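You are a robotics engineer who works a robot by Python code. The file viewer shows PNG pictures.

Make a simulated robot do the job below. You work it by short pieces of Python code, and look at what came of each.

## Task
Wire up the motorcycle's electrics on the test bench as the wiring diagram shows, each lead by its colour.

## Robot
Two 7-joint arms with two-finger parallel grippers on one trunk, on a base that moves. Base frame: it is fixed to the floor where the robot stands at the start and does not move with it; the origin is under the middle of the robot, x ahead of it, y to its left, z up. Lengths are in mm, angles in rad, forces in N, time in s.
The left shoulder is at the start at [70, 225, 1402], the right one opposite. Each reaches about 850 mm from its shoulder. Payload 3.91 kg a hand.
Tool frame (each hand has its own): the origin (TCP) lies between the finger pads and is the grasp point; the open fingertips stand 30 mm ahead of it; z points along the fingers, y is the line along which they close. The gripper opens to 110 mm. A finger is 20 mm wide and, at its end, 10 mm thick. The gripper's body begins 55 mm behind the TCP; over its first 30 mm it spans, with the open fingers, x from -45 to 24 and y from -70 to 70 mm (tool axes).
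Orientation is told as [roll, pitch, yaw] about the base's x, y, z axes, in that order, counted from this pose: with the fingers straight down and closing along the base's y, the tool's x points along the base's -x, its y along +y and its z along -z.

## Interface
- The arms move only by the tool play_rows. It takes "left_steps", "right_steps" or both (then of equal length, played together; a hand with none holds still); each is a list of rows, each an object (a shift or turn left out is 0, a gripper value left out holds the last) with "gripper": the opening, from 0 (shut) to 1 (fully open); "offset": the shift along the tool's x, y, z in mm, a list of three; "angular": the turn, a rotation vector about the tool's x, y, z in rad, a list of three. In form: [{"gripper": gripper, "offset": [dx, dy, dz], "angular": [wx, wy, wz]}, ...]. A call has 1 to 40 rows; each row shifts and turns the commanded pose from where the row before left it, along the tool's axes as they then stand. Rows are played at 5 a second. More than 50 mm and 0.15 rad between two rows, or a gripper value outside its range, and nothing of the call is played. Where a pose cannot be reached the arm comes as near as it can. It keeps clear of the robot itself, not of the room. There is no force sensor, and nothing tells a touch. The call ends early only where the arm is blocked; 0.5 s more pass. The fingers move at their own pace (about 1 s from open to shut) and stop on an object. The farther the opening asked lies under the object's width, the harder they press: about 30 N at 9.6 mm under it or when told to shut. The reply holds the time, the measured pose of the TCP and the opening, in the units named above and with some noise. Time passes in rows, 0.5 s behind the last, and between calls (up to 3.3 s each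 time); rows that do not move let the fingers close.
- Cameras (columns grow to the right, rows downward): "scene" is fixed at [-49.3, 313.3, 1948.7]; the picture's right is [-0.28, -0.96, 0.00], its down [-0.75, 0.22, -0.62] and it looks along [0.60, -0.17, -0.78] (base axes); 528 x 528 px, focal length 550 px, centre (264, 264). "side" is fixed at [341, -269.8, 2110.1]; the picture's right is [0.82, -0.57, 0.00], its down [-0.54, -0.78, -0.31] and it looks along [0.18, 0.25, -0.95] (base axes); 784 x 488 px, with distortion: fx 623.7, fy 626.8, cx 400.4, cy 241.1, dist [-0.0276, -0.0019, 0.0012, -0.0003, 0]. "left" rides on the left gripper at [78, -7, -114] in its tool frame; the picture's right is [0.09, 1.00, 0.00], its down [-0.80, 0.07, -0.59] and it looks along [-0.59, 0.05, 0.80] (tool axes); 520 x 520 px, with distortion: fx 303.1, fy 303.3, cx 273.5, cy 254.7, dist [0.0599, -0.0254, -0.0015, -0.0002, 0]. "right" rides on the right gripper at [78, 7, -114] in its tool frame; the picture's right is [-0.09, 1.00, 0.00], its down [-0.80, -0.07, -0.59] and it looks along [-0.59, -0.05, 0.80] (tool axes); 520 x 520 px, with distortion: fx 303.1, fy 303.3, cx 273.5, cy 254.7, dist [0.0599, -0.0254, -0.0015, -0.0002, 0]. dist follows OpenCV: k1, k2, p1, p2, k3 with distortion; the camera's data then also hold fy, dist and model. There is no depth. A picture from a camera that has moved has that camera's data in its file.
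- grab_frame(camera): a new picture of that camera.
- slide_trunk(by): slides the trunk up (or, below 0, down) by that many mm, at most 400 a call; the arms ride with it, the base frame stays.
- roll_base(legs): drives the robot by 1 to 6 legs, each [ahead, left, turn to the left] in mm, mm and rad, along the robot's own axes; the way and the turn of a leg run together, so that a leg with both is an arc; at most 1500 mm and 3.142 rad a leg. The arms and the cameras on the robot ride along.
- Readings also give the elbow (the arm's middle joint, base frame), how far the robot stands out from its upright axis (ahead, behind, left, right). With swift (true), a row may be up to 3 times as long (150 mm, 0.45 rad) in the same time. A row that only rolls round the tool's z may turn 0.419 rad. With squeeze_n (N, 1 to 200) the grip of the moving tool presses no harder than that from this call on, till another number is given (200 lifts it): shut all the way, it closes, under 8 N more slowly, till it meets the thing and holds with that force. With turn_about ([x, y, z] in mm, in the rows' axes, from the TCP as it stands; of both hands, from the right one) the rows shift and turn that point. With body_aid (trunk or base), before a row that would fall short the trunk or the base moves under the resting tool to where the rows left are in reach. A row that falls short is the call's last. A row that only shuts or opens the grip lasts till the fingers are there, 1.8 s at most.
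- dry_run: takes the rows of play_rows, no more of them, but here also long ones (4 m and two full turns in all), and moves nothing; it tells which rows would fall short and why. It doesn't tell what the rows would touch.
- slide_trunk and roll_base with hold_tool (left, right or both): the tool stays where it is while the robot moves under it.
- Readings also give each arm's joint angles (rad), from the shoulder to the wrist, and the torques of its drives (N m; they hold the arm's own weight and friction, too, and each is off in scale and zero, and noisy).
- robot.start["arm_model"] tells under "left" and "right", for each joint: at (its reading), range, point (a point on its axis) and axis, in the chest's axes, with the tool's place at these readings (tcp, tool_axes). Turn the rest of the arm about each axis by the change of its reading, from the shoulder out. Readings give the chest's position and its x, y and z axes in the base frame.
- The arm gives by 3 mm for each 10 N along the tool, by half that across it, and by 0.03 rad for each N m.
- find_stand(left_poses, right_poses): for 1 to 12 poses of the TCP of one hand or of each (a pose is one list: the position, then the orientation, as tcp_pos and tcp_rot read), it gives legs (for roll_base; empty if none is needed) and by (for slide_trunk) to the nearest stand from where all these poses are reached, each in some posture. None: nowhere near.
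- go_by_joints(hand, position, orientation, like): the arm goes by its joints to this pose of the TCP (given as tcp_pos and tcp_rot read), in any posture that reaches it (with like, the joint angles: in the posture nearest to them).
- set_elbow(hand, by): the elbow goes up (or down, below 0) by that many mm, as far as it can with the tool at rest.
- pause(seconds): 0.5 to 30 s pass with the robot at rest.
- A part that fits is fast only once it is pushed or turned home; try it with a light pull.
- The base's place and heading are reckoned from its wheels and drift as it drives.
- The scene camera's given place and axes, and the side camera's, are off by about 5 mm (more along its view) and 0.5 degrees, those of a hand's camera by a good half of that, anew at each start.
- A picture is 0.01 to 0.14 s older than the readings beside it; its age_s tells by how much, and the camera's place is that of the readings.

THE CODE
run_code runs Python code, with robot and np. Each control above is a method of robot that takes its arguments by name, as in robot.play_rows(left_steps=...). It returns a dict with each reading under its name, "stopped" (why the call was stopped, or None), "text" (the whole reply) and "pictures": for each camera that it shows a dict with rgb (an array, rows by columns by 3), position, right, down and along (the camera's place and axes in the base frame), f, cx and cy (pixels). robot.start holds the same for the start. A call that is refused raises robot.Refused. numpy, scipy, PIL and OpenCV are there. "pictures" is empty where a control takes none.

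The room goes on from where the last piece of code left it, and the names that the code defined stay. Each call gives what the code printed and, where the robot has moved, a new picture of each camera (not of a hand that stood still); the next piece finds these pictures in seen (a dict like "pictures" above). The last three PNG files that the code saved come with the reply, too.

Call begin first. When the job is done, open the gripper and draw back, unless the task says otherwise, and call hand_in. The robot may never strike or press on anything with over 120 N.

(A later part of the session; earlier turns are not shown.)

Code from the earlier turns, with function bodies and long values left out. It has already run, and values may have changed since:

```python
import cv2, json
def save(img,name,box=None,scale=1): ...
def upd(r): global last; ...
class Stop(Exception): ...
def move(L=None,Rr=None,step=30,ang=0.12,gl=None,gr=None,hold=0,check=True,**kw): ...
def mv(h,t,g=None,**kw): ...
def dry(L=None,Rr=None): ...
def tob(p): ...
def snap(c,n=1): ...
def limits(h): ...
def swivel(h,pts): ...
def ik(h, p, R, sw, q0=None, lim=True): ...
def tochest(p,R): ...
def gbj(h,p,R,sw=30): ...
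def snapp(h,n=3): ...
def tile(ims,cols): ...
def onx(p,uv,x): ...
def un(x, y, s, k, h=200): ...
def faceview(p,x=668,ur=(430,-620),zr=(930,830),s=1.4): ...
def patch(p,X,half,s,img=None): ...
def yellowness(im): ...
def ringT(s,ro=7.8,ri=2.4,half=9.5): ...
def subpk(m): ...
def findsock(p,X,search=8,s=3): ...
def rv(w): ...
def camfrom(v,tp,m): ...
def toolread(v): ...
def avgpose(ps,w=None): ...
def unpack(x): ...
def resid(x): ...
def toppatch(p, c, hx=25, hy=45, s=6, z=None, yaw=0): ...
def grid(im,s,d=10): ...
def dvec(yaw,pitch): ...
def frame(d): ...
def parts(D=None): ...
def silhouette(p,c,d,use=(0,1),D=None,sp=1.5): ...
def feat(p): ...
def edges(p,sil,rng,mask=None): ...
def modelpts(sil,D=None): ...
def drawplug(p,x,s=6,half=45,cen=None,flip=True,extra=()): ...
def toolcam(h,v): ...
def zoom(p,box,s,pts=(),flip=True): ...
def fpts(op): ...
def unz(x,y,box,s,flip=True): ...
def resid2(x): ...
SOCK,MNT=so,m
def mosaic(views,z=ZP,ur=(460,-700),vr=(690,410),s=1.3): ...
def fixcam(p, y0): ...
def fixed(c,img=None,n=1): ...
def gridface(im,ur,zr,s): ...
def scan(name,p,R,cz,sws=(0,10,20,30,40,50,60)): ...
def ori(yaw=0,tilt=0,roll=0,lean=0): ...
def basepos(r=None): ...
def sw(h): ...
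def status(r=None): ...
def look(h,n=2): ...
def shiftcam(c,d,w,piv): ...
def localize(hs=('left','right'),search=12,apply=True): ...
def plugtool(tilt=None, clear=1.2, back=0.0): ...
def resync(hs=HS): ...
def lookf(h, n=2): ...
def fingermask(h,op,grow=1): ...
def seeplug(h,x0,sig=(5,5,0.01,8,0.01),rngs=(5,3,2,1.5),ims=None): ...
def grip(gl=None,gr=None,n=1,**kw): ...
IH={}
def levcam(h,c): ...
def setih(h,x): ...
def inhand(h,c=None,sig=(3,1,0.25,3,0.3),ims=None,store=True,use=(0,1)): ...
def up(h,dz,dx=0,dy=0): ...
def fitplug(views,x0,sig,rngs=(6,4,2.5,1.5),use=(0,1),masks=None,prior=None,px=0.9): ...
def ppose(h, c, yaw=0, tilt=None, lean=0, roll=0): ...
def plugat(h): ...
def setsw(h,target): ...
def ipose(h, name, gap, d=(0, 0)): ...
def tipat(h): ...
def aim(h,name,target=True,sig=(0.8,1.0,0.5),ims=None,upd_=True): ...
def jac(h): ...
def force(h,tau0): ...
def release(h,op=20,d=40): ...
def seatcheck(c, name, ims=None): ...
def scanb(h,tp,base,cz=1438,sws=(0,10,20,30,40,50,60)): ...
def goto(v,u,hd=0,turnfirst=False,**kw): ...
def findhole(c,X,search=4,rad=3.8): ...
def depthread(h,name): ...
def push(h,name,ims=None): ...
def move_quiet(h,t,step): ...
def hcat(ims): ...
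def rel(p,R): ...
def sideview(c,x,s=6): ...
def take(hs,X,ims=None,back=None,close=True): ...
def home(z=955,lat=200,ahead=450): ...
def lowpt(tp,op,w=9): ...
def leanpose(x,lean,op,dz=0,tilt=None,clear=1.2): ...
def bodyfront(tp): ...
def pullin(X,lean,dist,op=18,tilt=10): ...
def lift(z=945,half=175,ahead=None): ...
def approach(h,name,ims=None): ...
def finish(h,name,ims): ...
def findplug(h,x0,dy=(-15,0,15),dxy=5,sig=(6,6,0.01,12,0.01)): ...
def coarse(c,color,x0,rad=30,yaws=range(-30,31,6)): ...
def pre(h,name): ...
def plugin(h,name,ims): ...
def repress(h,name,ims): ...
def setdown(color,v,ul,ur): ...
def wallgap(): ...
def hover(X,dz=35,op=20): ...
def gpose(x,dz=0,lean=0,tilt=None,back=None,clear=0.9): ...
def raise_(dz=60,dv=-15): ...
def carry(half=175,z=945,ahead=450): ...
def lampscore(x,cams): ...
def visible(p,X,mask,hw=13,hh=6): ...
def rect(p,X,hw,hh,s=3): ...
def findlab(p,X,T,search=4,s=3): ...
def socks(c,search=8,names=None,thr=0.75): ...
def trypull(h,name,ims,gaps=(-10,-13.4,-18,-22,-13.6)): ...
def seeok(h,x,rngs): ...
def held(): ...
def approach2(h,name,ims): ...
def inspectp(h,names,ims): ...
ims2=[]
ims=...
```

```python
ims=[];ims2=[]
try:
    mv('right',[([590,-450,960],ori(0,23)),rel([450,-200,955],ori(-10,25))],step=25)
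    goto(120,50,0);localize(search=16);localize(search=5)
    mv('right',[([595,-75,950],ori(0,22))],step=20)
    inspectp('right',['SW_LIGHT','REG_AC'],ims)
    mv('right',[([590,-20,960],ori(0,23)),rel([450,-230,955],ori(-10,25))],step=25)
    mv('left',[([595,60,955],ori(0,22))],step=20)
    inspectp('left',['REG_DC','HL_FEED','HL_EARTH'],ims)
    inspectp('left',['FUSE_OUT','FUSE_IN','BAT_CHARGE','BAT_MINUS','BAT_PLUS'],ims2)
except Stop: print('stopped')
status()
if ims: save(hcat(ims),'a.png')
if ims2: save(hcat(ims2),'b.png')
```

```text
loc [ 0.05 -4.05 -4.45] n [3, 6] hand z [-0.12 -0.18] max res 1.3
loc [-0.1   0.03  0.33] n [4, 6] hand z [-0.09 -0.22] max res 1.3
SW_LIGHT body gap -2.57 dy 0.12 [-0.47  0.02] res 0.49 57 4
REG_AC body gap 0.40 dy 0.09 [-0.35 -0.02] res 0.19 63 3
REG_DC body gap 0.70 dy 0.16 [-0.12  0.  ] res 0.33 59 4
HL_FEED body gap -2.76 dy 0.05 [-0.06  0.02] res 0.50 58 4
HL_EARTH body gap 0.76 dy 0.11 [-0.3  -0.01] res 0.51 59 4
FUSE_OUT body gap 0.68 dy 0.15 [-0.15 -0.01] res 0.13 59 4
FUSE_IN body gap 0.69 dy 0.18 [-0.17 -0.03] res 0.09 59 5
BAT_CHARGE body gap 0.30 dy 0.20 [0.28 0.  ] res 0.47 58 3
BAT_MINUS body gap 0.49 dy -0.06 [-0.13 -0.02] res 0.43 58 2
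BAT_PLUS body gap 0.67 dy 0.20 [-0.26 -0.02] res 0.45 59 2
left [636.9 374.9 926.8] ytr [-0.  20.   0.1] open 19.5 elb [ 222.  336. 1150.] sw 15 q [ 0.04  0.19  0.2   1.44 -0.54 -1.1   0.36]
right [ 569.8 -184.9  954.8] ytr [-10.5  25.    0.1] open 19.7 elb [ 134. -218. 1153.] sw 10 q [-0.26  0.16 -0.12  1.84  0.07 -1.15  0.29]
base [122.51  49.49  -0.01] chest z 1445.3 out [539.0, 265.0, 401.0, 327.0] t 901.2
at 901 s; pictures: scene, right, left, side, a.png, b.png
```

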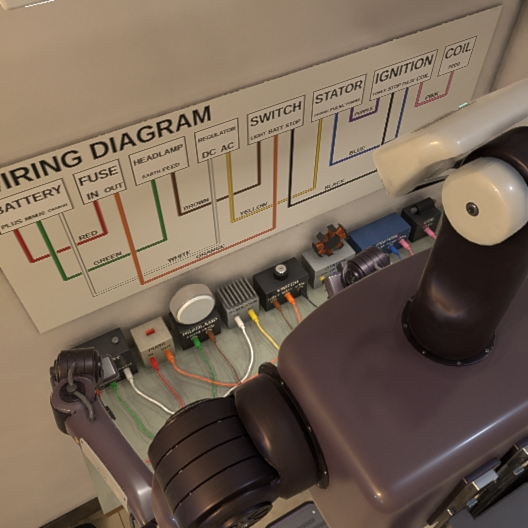

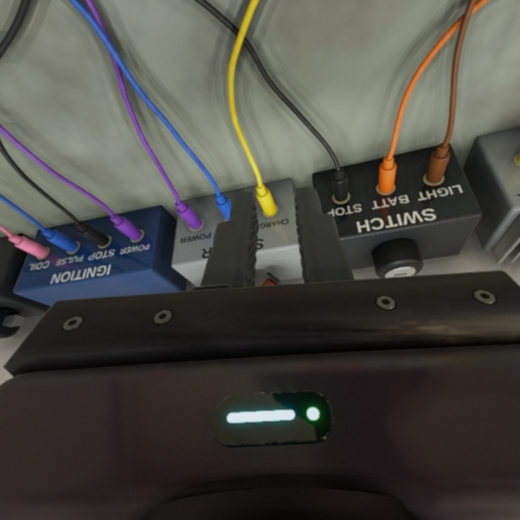

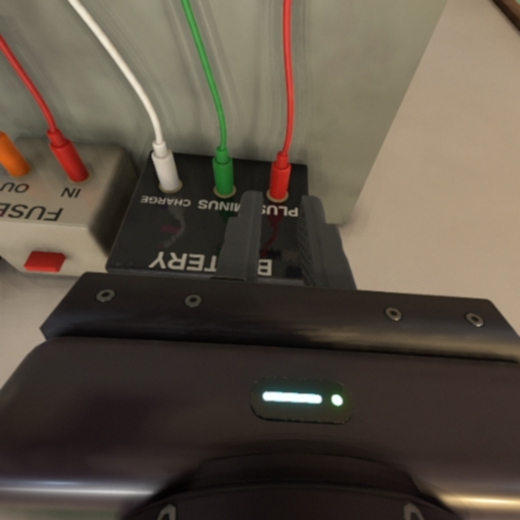

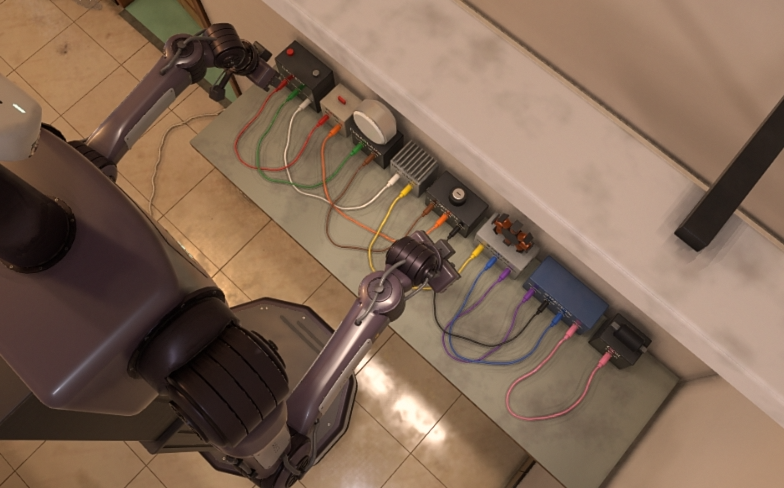

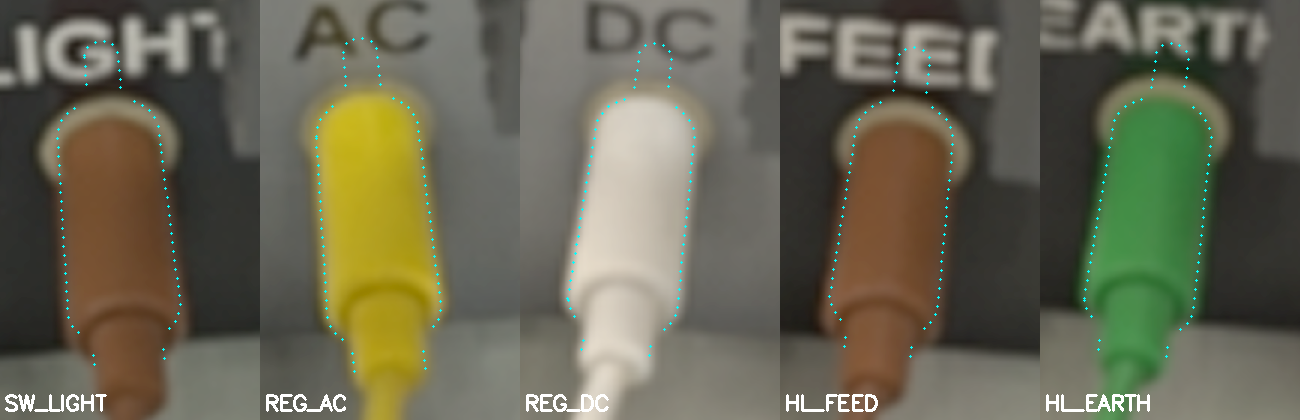

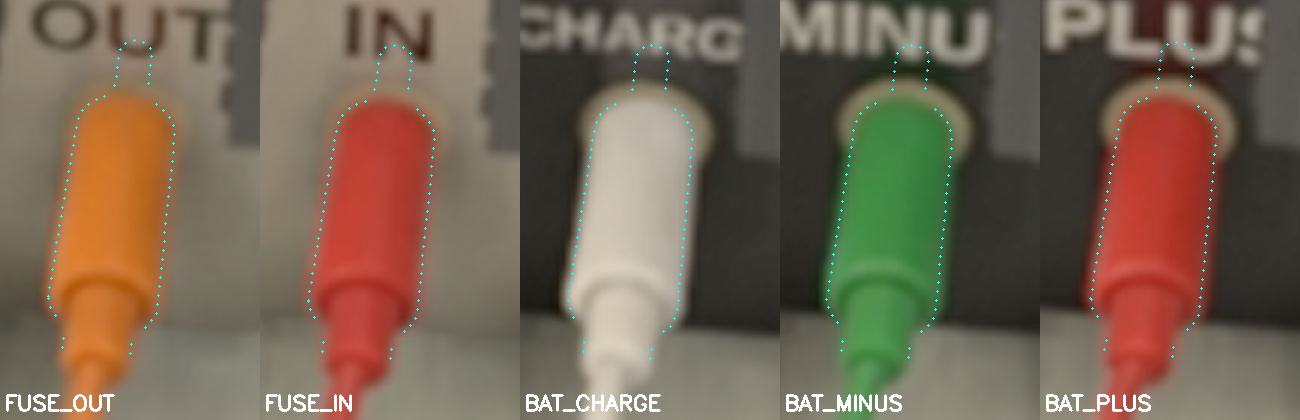

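```python
ims=[]
try:
    for n in ('BAT_PLUS','FUSE_IN','HL_FEED'):
        tmp=[];inspectp('left',[n],tmp);tmp=[]
        trypull('left',n,tmp,gaps=(-9.8,-13.4,-18,-22,-13.6));ims+=[tmp[0][100:,60:330],tmp[2][100:,60:330]]
except Stop: print('stopped')
status()
if ims: save(hcat(ims),'a.png')
```

```text
BAT_PLUS body gap 0.63 dy 0.26 [-0.24 -0.01] res 0.45 59 2
left BAT_PLUS corr [-0.33  1.07 -0.05] read [0.25 1.22 0.02] n 2 hole None maxres 0.9 tip-sock [ 3.51  1.04 26.3 ]
left BAT_PLUS corr [-0.38 -0.57  0.09] read [-0.71 -0.27  0.55] n 1 hole None maxres 0.7 tip-sock [13.04 -0.58  0.13]
open 10.5 19.7
 gap -9.8 read [14.4 -0.5  0.6] F [-9.6 -2.4  4. ] face shift [(-0.05, 0.07), (-0.11, -0.2)]
 gap -13.4 read [13.7 -0.5  1. ] F [-0.1 -1.2 -1.1] face shift [(-0.04, 0.09), (-0.15, -0.22)]
 gap -18 read [14.3 -0.3  0.8] F [ 7.2 -1.6 -1.5] face shift [(-0.04, 0.01), (-0.89, 1.02)]
 gap -22 read [15.   0.2  0.3] F [20.3 -0.4 -8.2] face shift [(-0.09, -0.06), (-0.88, 1.15)]
 gap -13.6 read [14.3 -0.4  1.1] F [ 0.3 -2.5  0.5] face shift [(-0.13, 0.01), (-0.25, -0.29)]
open 19.3 19.7
BAT_PLUS body gap 0.56 dy 0.12 [-0.21 -0.02] res 0.42 62 2
FUSE_IN body gap 0.57 dy 0.26 [-0.13 -0.04] res 0.11 61 5
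left FUSE_IN corr [ 0.68 -1.33 -0.19] read [-0.13 -1.26 -0.95] n 4 hole None maxres 1.1 tip-sock [ 4.48 -1.38 26.09]
left FUSE_IN corr [ 0.03 -0.45 -0.75] read [-0.3  -0.14 -0.62] n 3 hole None maxres 1.5 tip-sock [13.39 -0.51 -0.83]
open 10.5 19.7
 gap -9.8 read [12.7  0.7  2.3] F [-6.9 -0.6  2.7] face shift [(0.02, -0.2), (0.1, 0.41)]
 gap -13.4 read [12.4  0.3  2.7] F [ 0.9 -2.4 -1.3] face shift [(0.02, -0.1), (0.06, 0.13)]
 gap -18 read [13.4 -0.2  2.6] F [ 8.2 -3.1 -3.2] face shift [(-0.05, -0.09), (0.08, -0.25)]
 gap -22 read [12.7  0.3  1.8] F [16.5 -2.8 -6.3] face shift [(-0.06, -0.03), (0.18, -0.63)]
 gap -13.6 read [12.4  0.3  2. ] F [-0.7 -1.3  2.3] face shift [(0.01, -0.15), (0.18, -0.12)]
open 19.7 19.7
FUSE_IN body gap 0.52 dy 0.23 [-0.34 -0.03] res 0.11 61 5
HL_FEED body gap -2.79 dy 0.07 [-0.    0.02] res 0.49 56 4
left HL_FEED corr [0.13 0.36 0.86] read [0.08 1.04 0.89] n 3 hole None maxres 1.4 tip-sock [ 3.95  0.26 27.16]
left HL_FEED corr [ 0.15 -0.87 -0.17] read [-0.67  0.33 -0.8 ] n 2 hole None maxres 1.1 tip-sock [13.53 -0.96 -0.21]
open 10.4 19.7
 gap -9.8 read [12.1  0.4  0.9] F [-8.9  2.1  5.9] face shift [(0.01, -0.0), (0.02, 0.12)]
 gap -13.4 read [12.1  0.4  0.9] F [ 0.4 -0.1 -2.7] face shift [(0.03, 0.07), (0.06, -0.01)]
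 gap -18 read [12.7  0.7  0.8] F [11.9 -1.1 -6. ] face shift [(0.02, 0.03), (0.16, -0.26)]
 gap -22 read [12.5 -0.2  0.6] F [16.1  0.3 -4.2] face shift [(0.06, 0.07), (0.22, -0.62)]
 gap -13.6 read [12.9  0.9  0.2] F [ 1.1  0.7 -1.4] face shift [(0.11, -0.09), (0.23, -0.1)]
open 19.3 19.7
HL_FEED body gap 0.41 dy 0.20 [-0.23 -0.01] res 0.41 60 4
left [637.9 101.1 922.1] ytr [-0.2 20.3  0.3] open 19.3 elb [ 268.  289. 1153.] sw 14 q [ 0.21  0.09 -0.62  1.36  0.04 -1.19  0.58]
right [ 569.8 -184.5  954.5] ytr [-10.4  24.9   0.1] open 19.7 elb [ 130. -220. 1150.] sw 10 q [-0.26  0.16 -0.12  1.84  0.07 -1.15  0.29]
base [122.51  49.49  -0.01] chest z 1443.9 out [540.0, 265.0, 314.0, 328.0] t 944.7
at 945 s; pictures: scene, left, side, a.png
```

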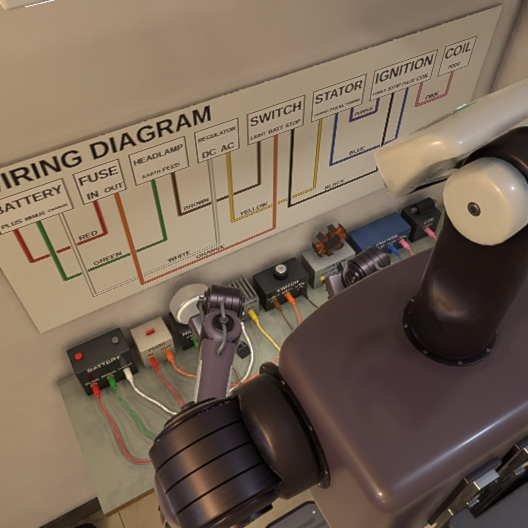

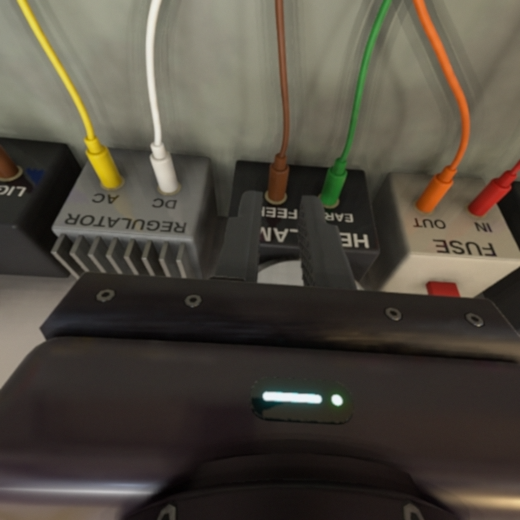

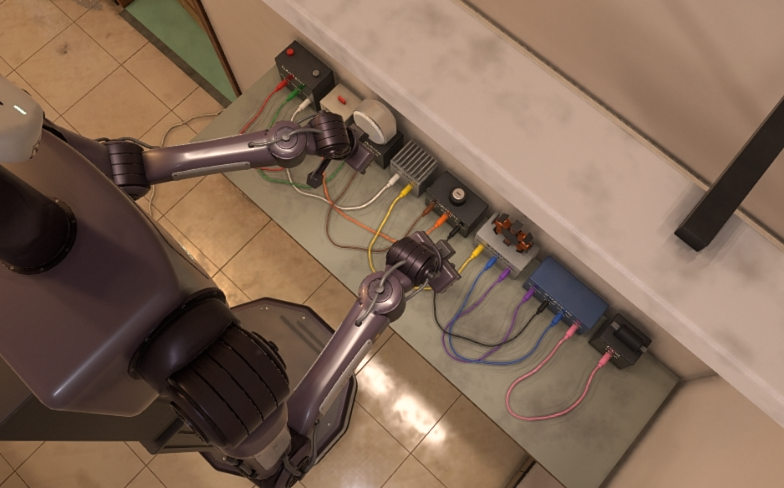

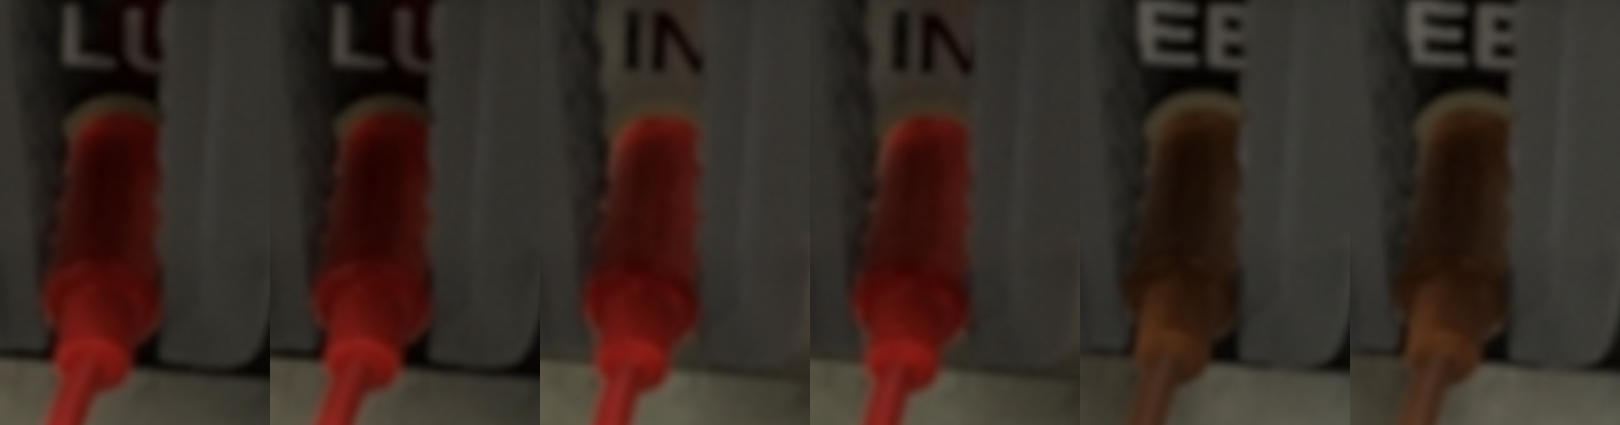

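```python
try:
    move(L=[([590,125,965],ori(0,23)),rel([440,200,985],ori(10,25))],Rr=[rel([445,-220,970],ori(-10,25)),rel([440,-200,985],ori(-10,25))],step=25)
    goto(-90,-40,0)
    grip(100,100,n=3)
    upd(robot.pause(seconds=3))
except Stop: print('stopped')
status()
save(mosaic([fixed('side')]),'a.png')
s=np.mean([robot.grab_frame(camera='scene')['pictures']['scene']['rgb'].astype(np.float32) for _ in range(4)],0).astype(np.uint8)
save(cv2.resize(s[10:500,0:528],None,fx=3,fy=3,interpolation=cv2.INTER_CUBIC),'b.png')
```

```text
open 99.4 99.6
left [345.8 161.  985.8] ytr [10.  24.8  0.4] open 99.4 elb [ -70.  272. 1161.] sw 19 q [-0.22  0.33 -0.31  1.93  0.04 -1.25  0.56]
right [ 347.7 -240.3  985. ] ytr [-9.6 24.8  0.1] open 99.6 elb [ -76. -327. 1153.] sw 13 q [-0.26  0.23 -0.27  1.94  0.19 -1.24  0.33]
base [-90.51 -37.16   0.01] chest z 1444.6 out [473.0, 265.0, 385.0, 352.0] t 953.8
at 954 s; pictures: scene, right, left, side, a.png, b.png
```

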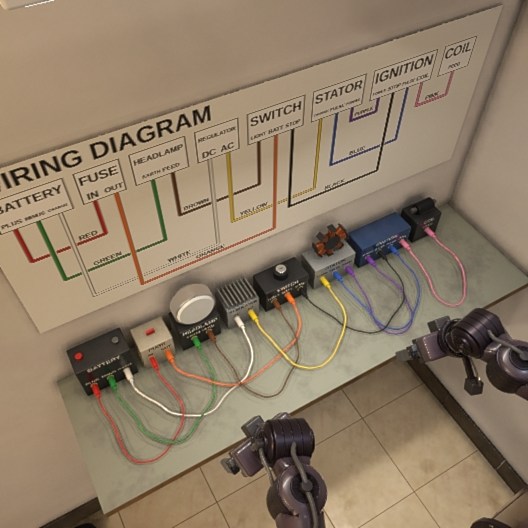

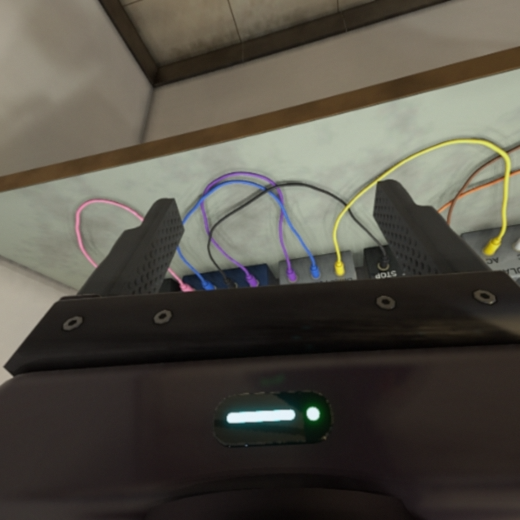

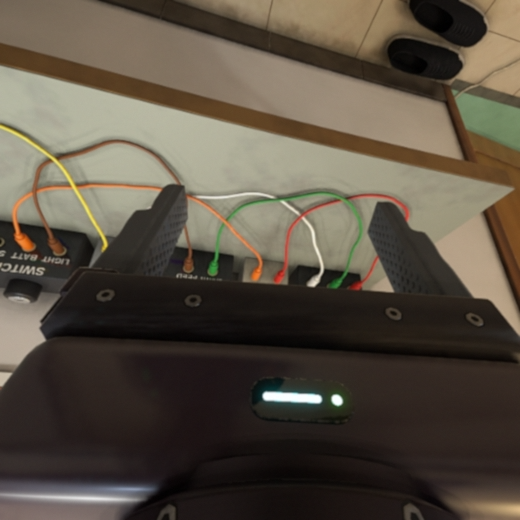

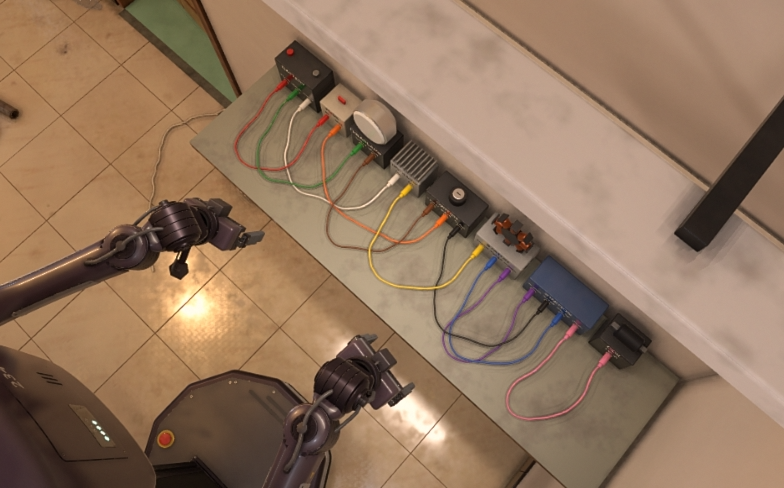

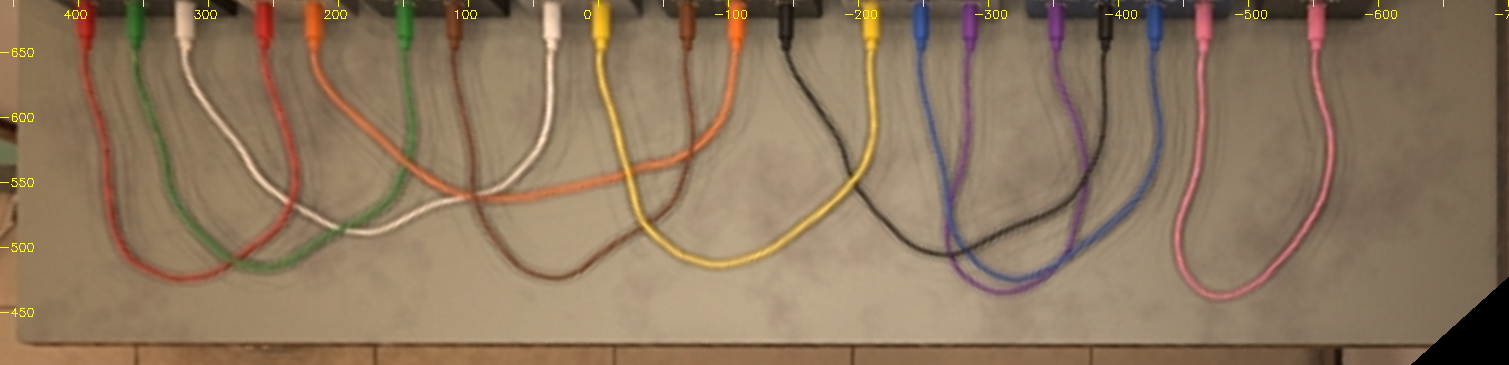

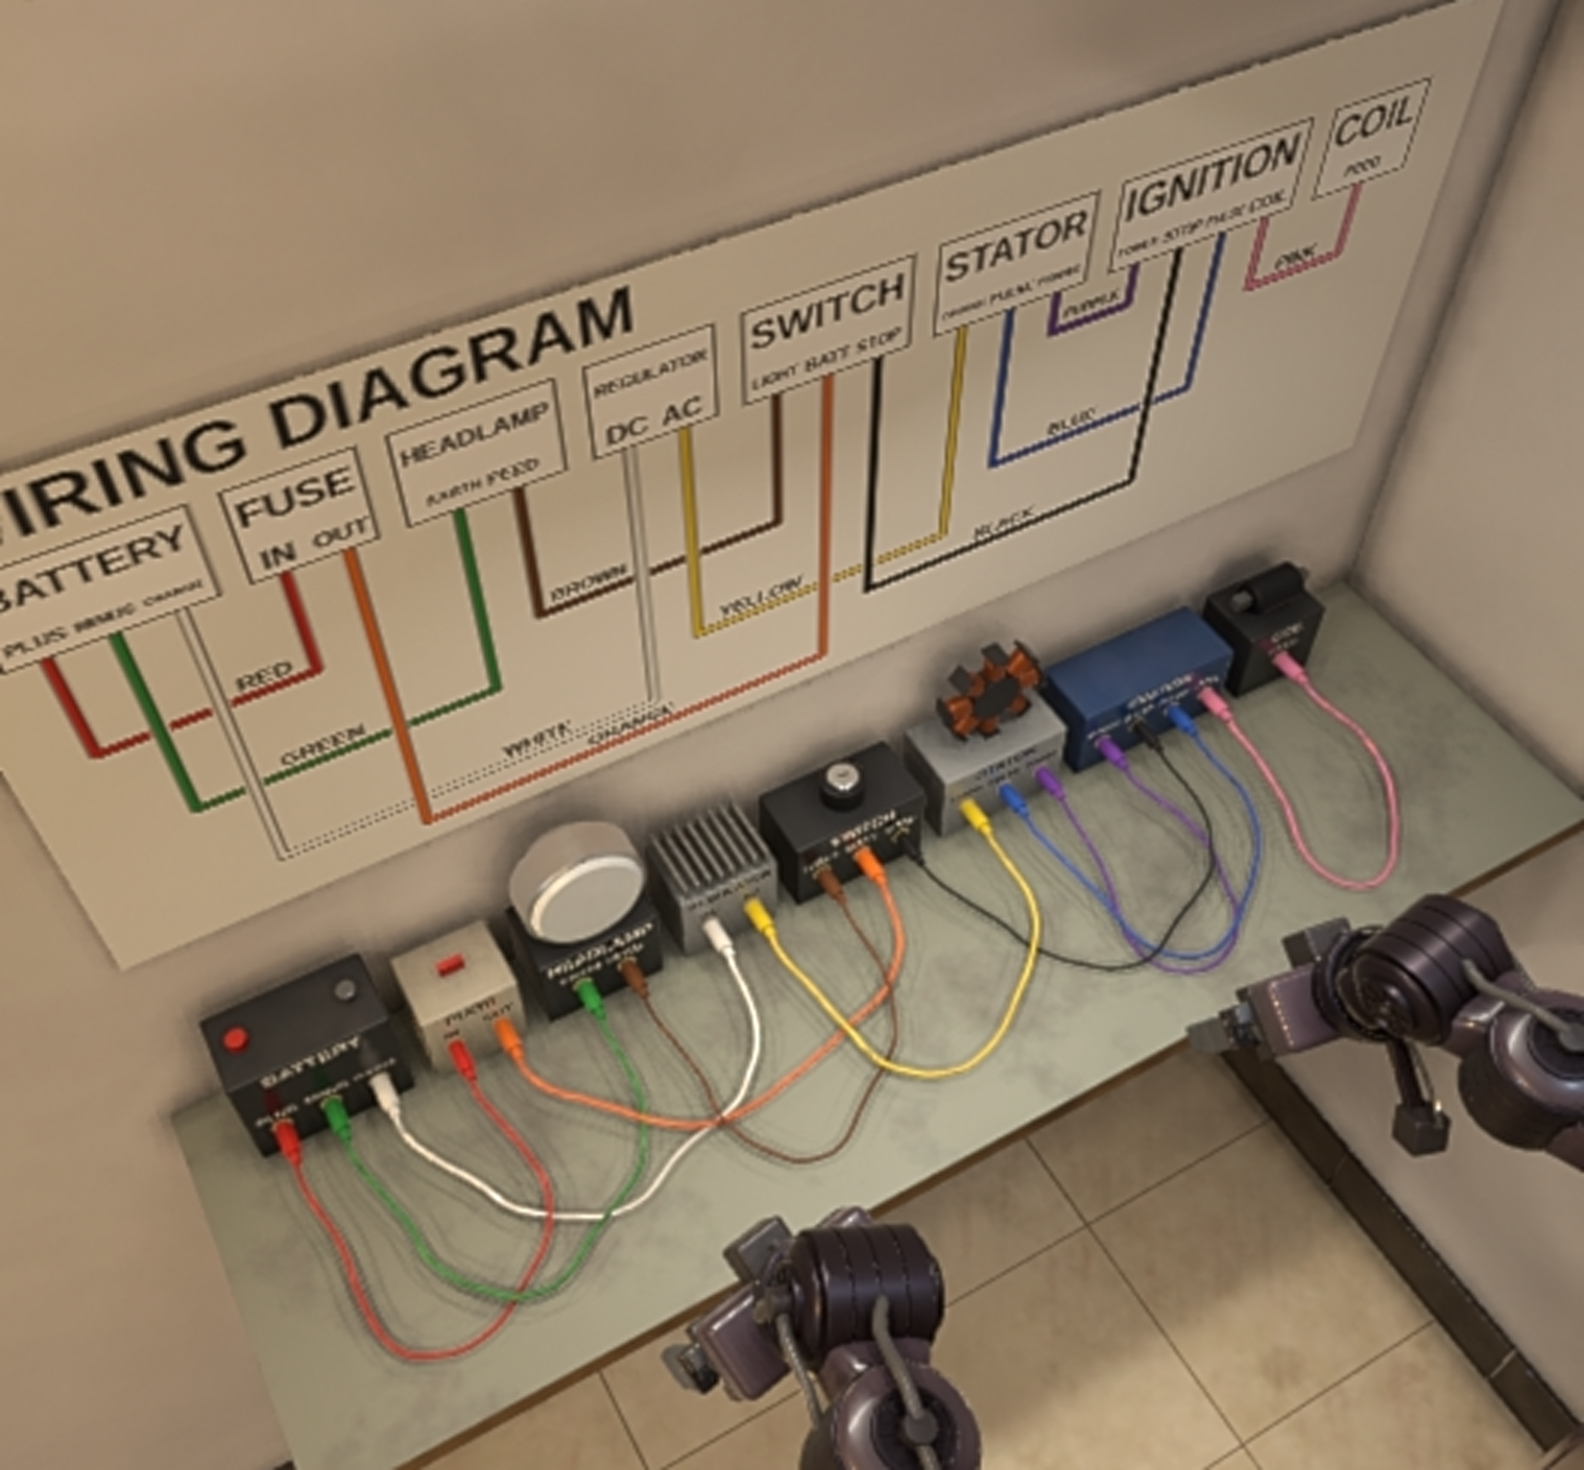

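Request:
hand_in()

```text
Handed in.
```

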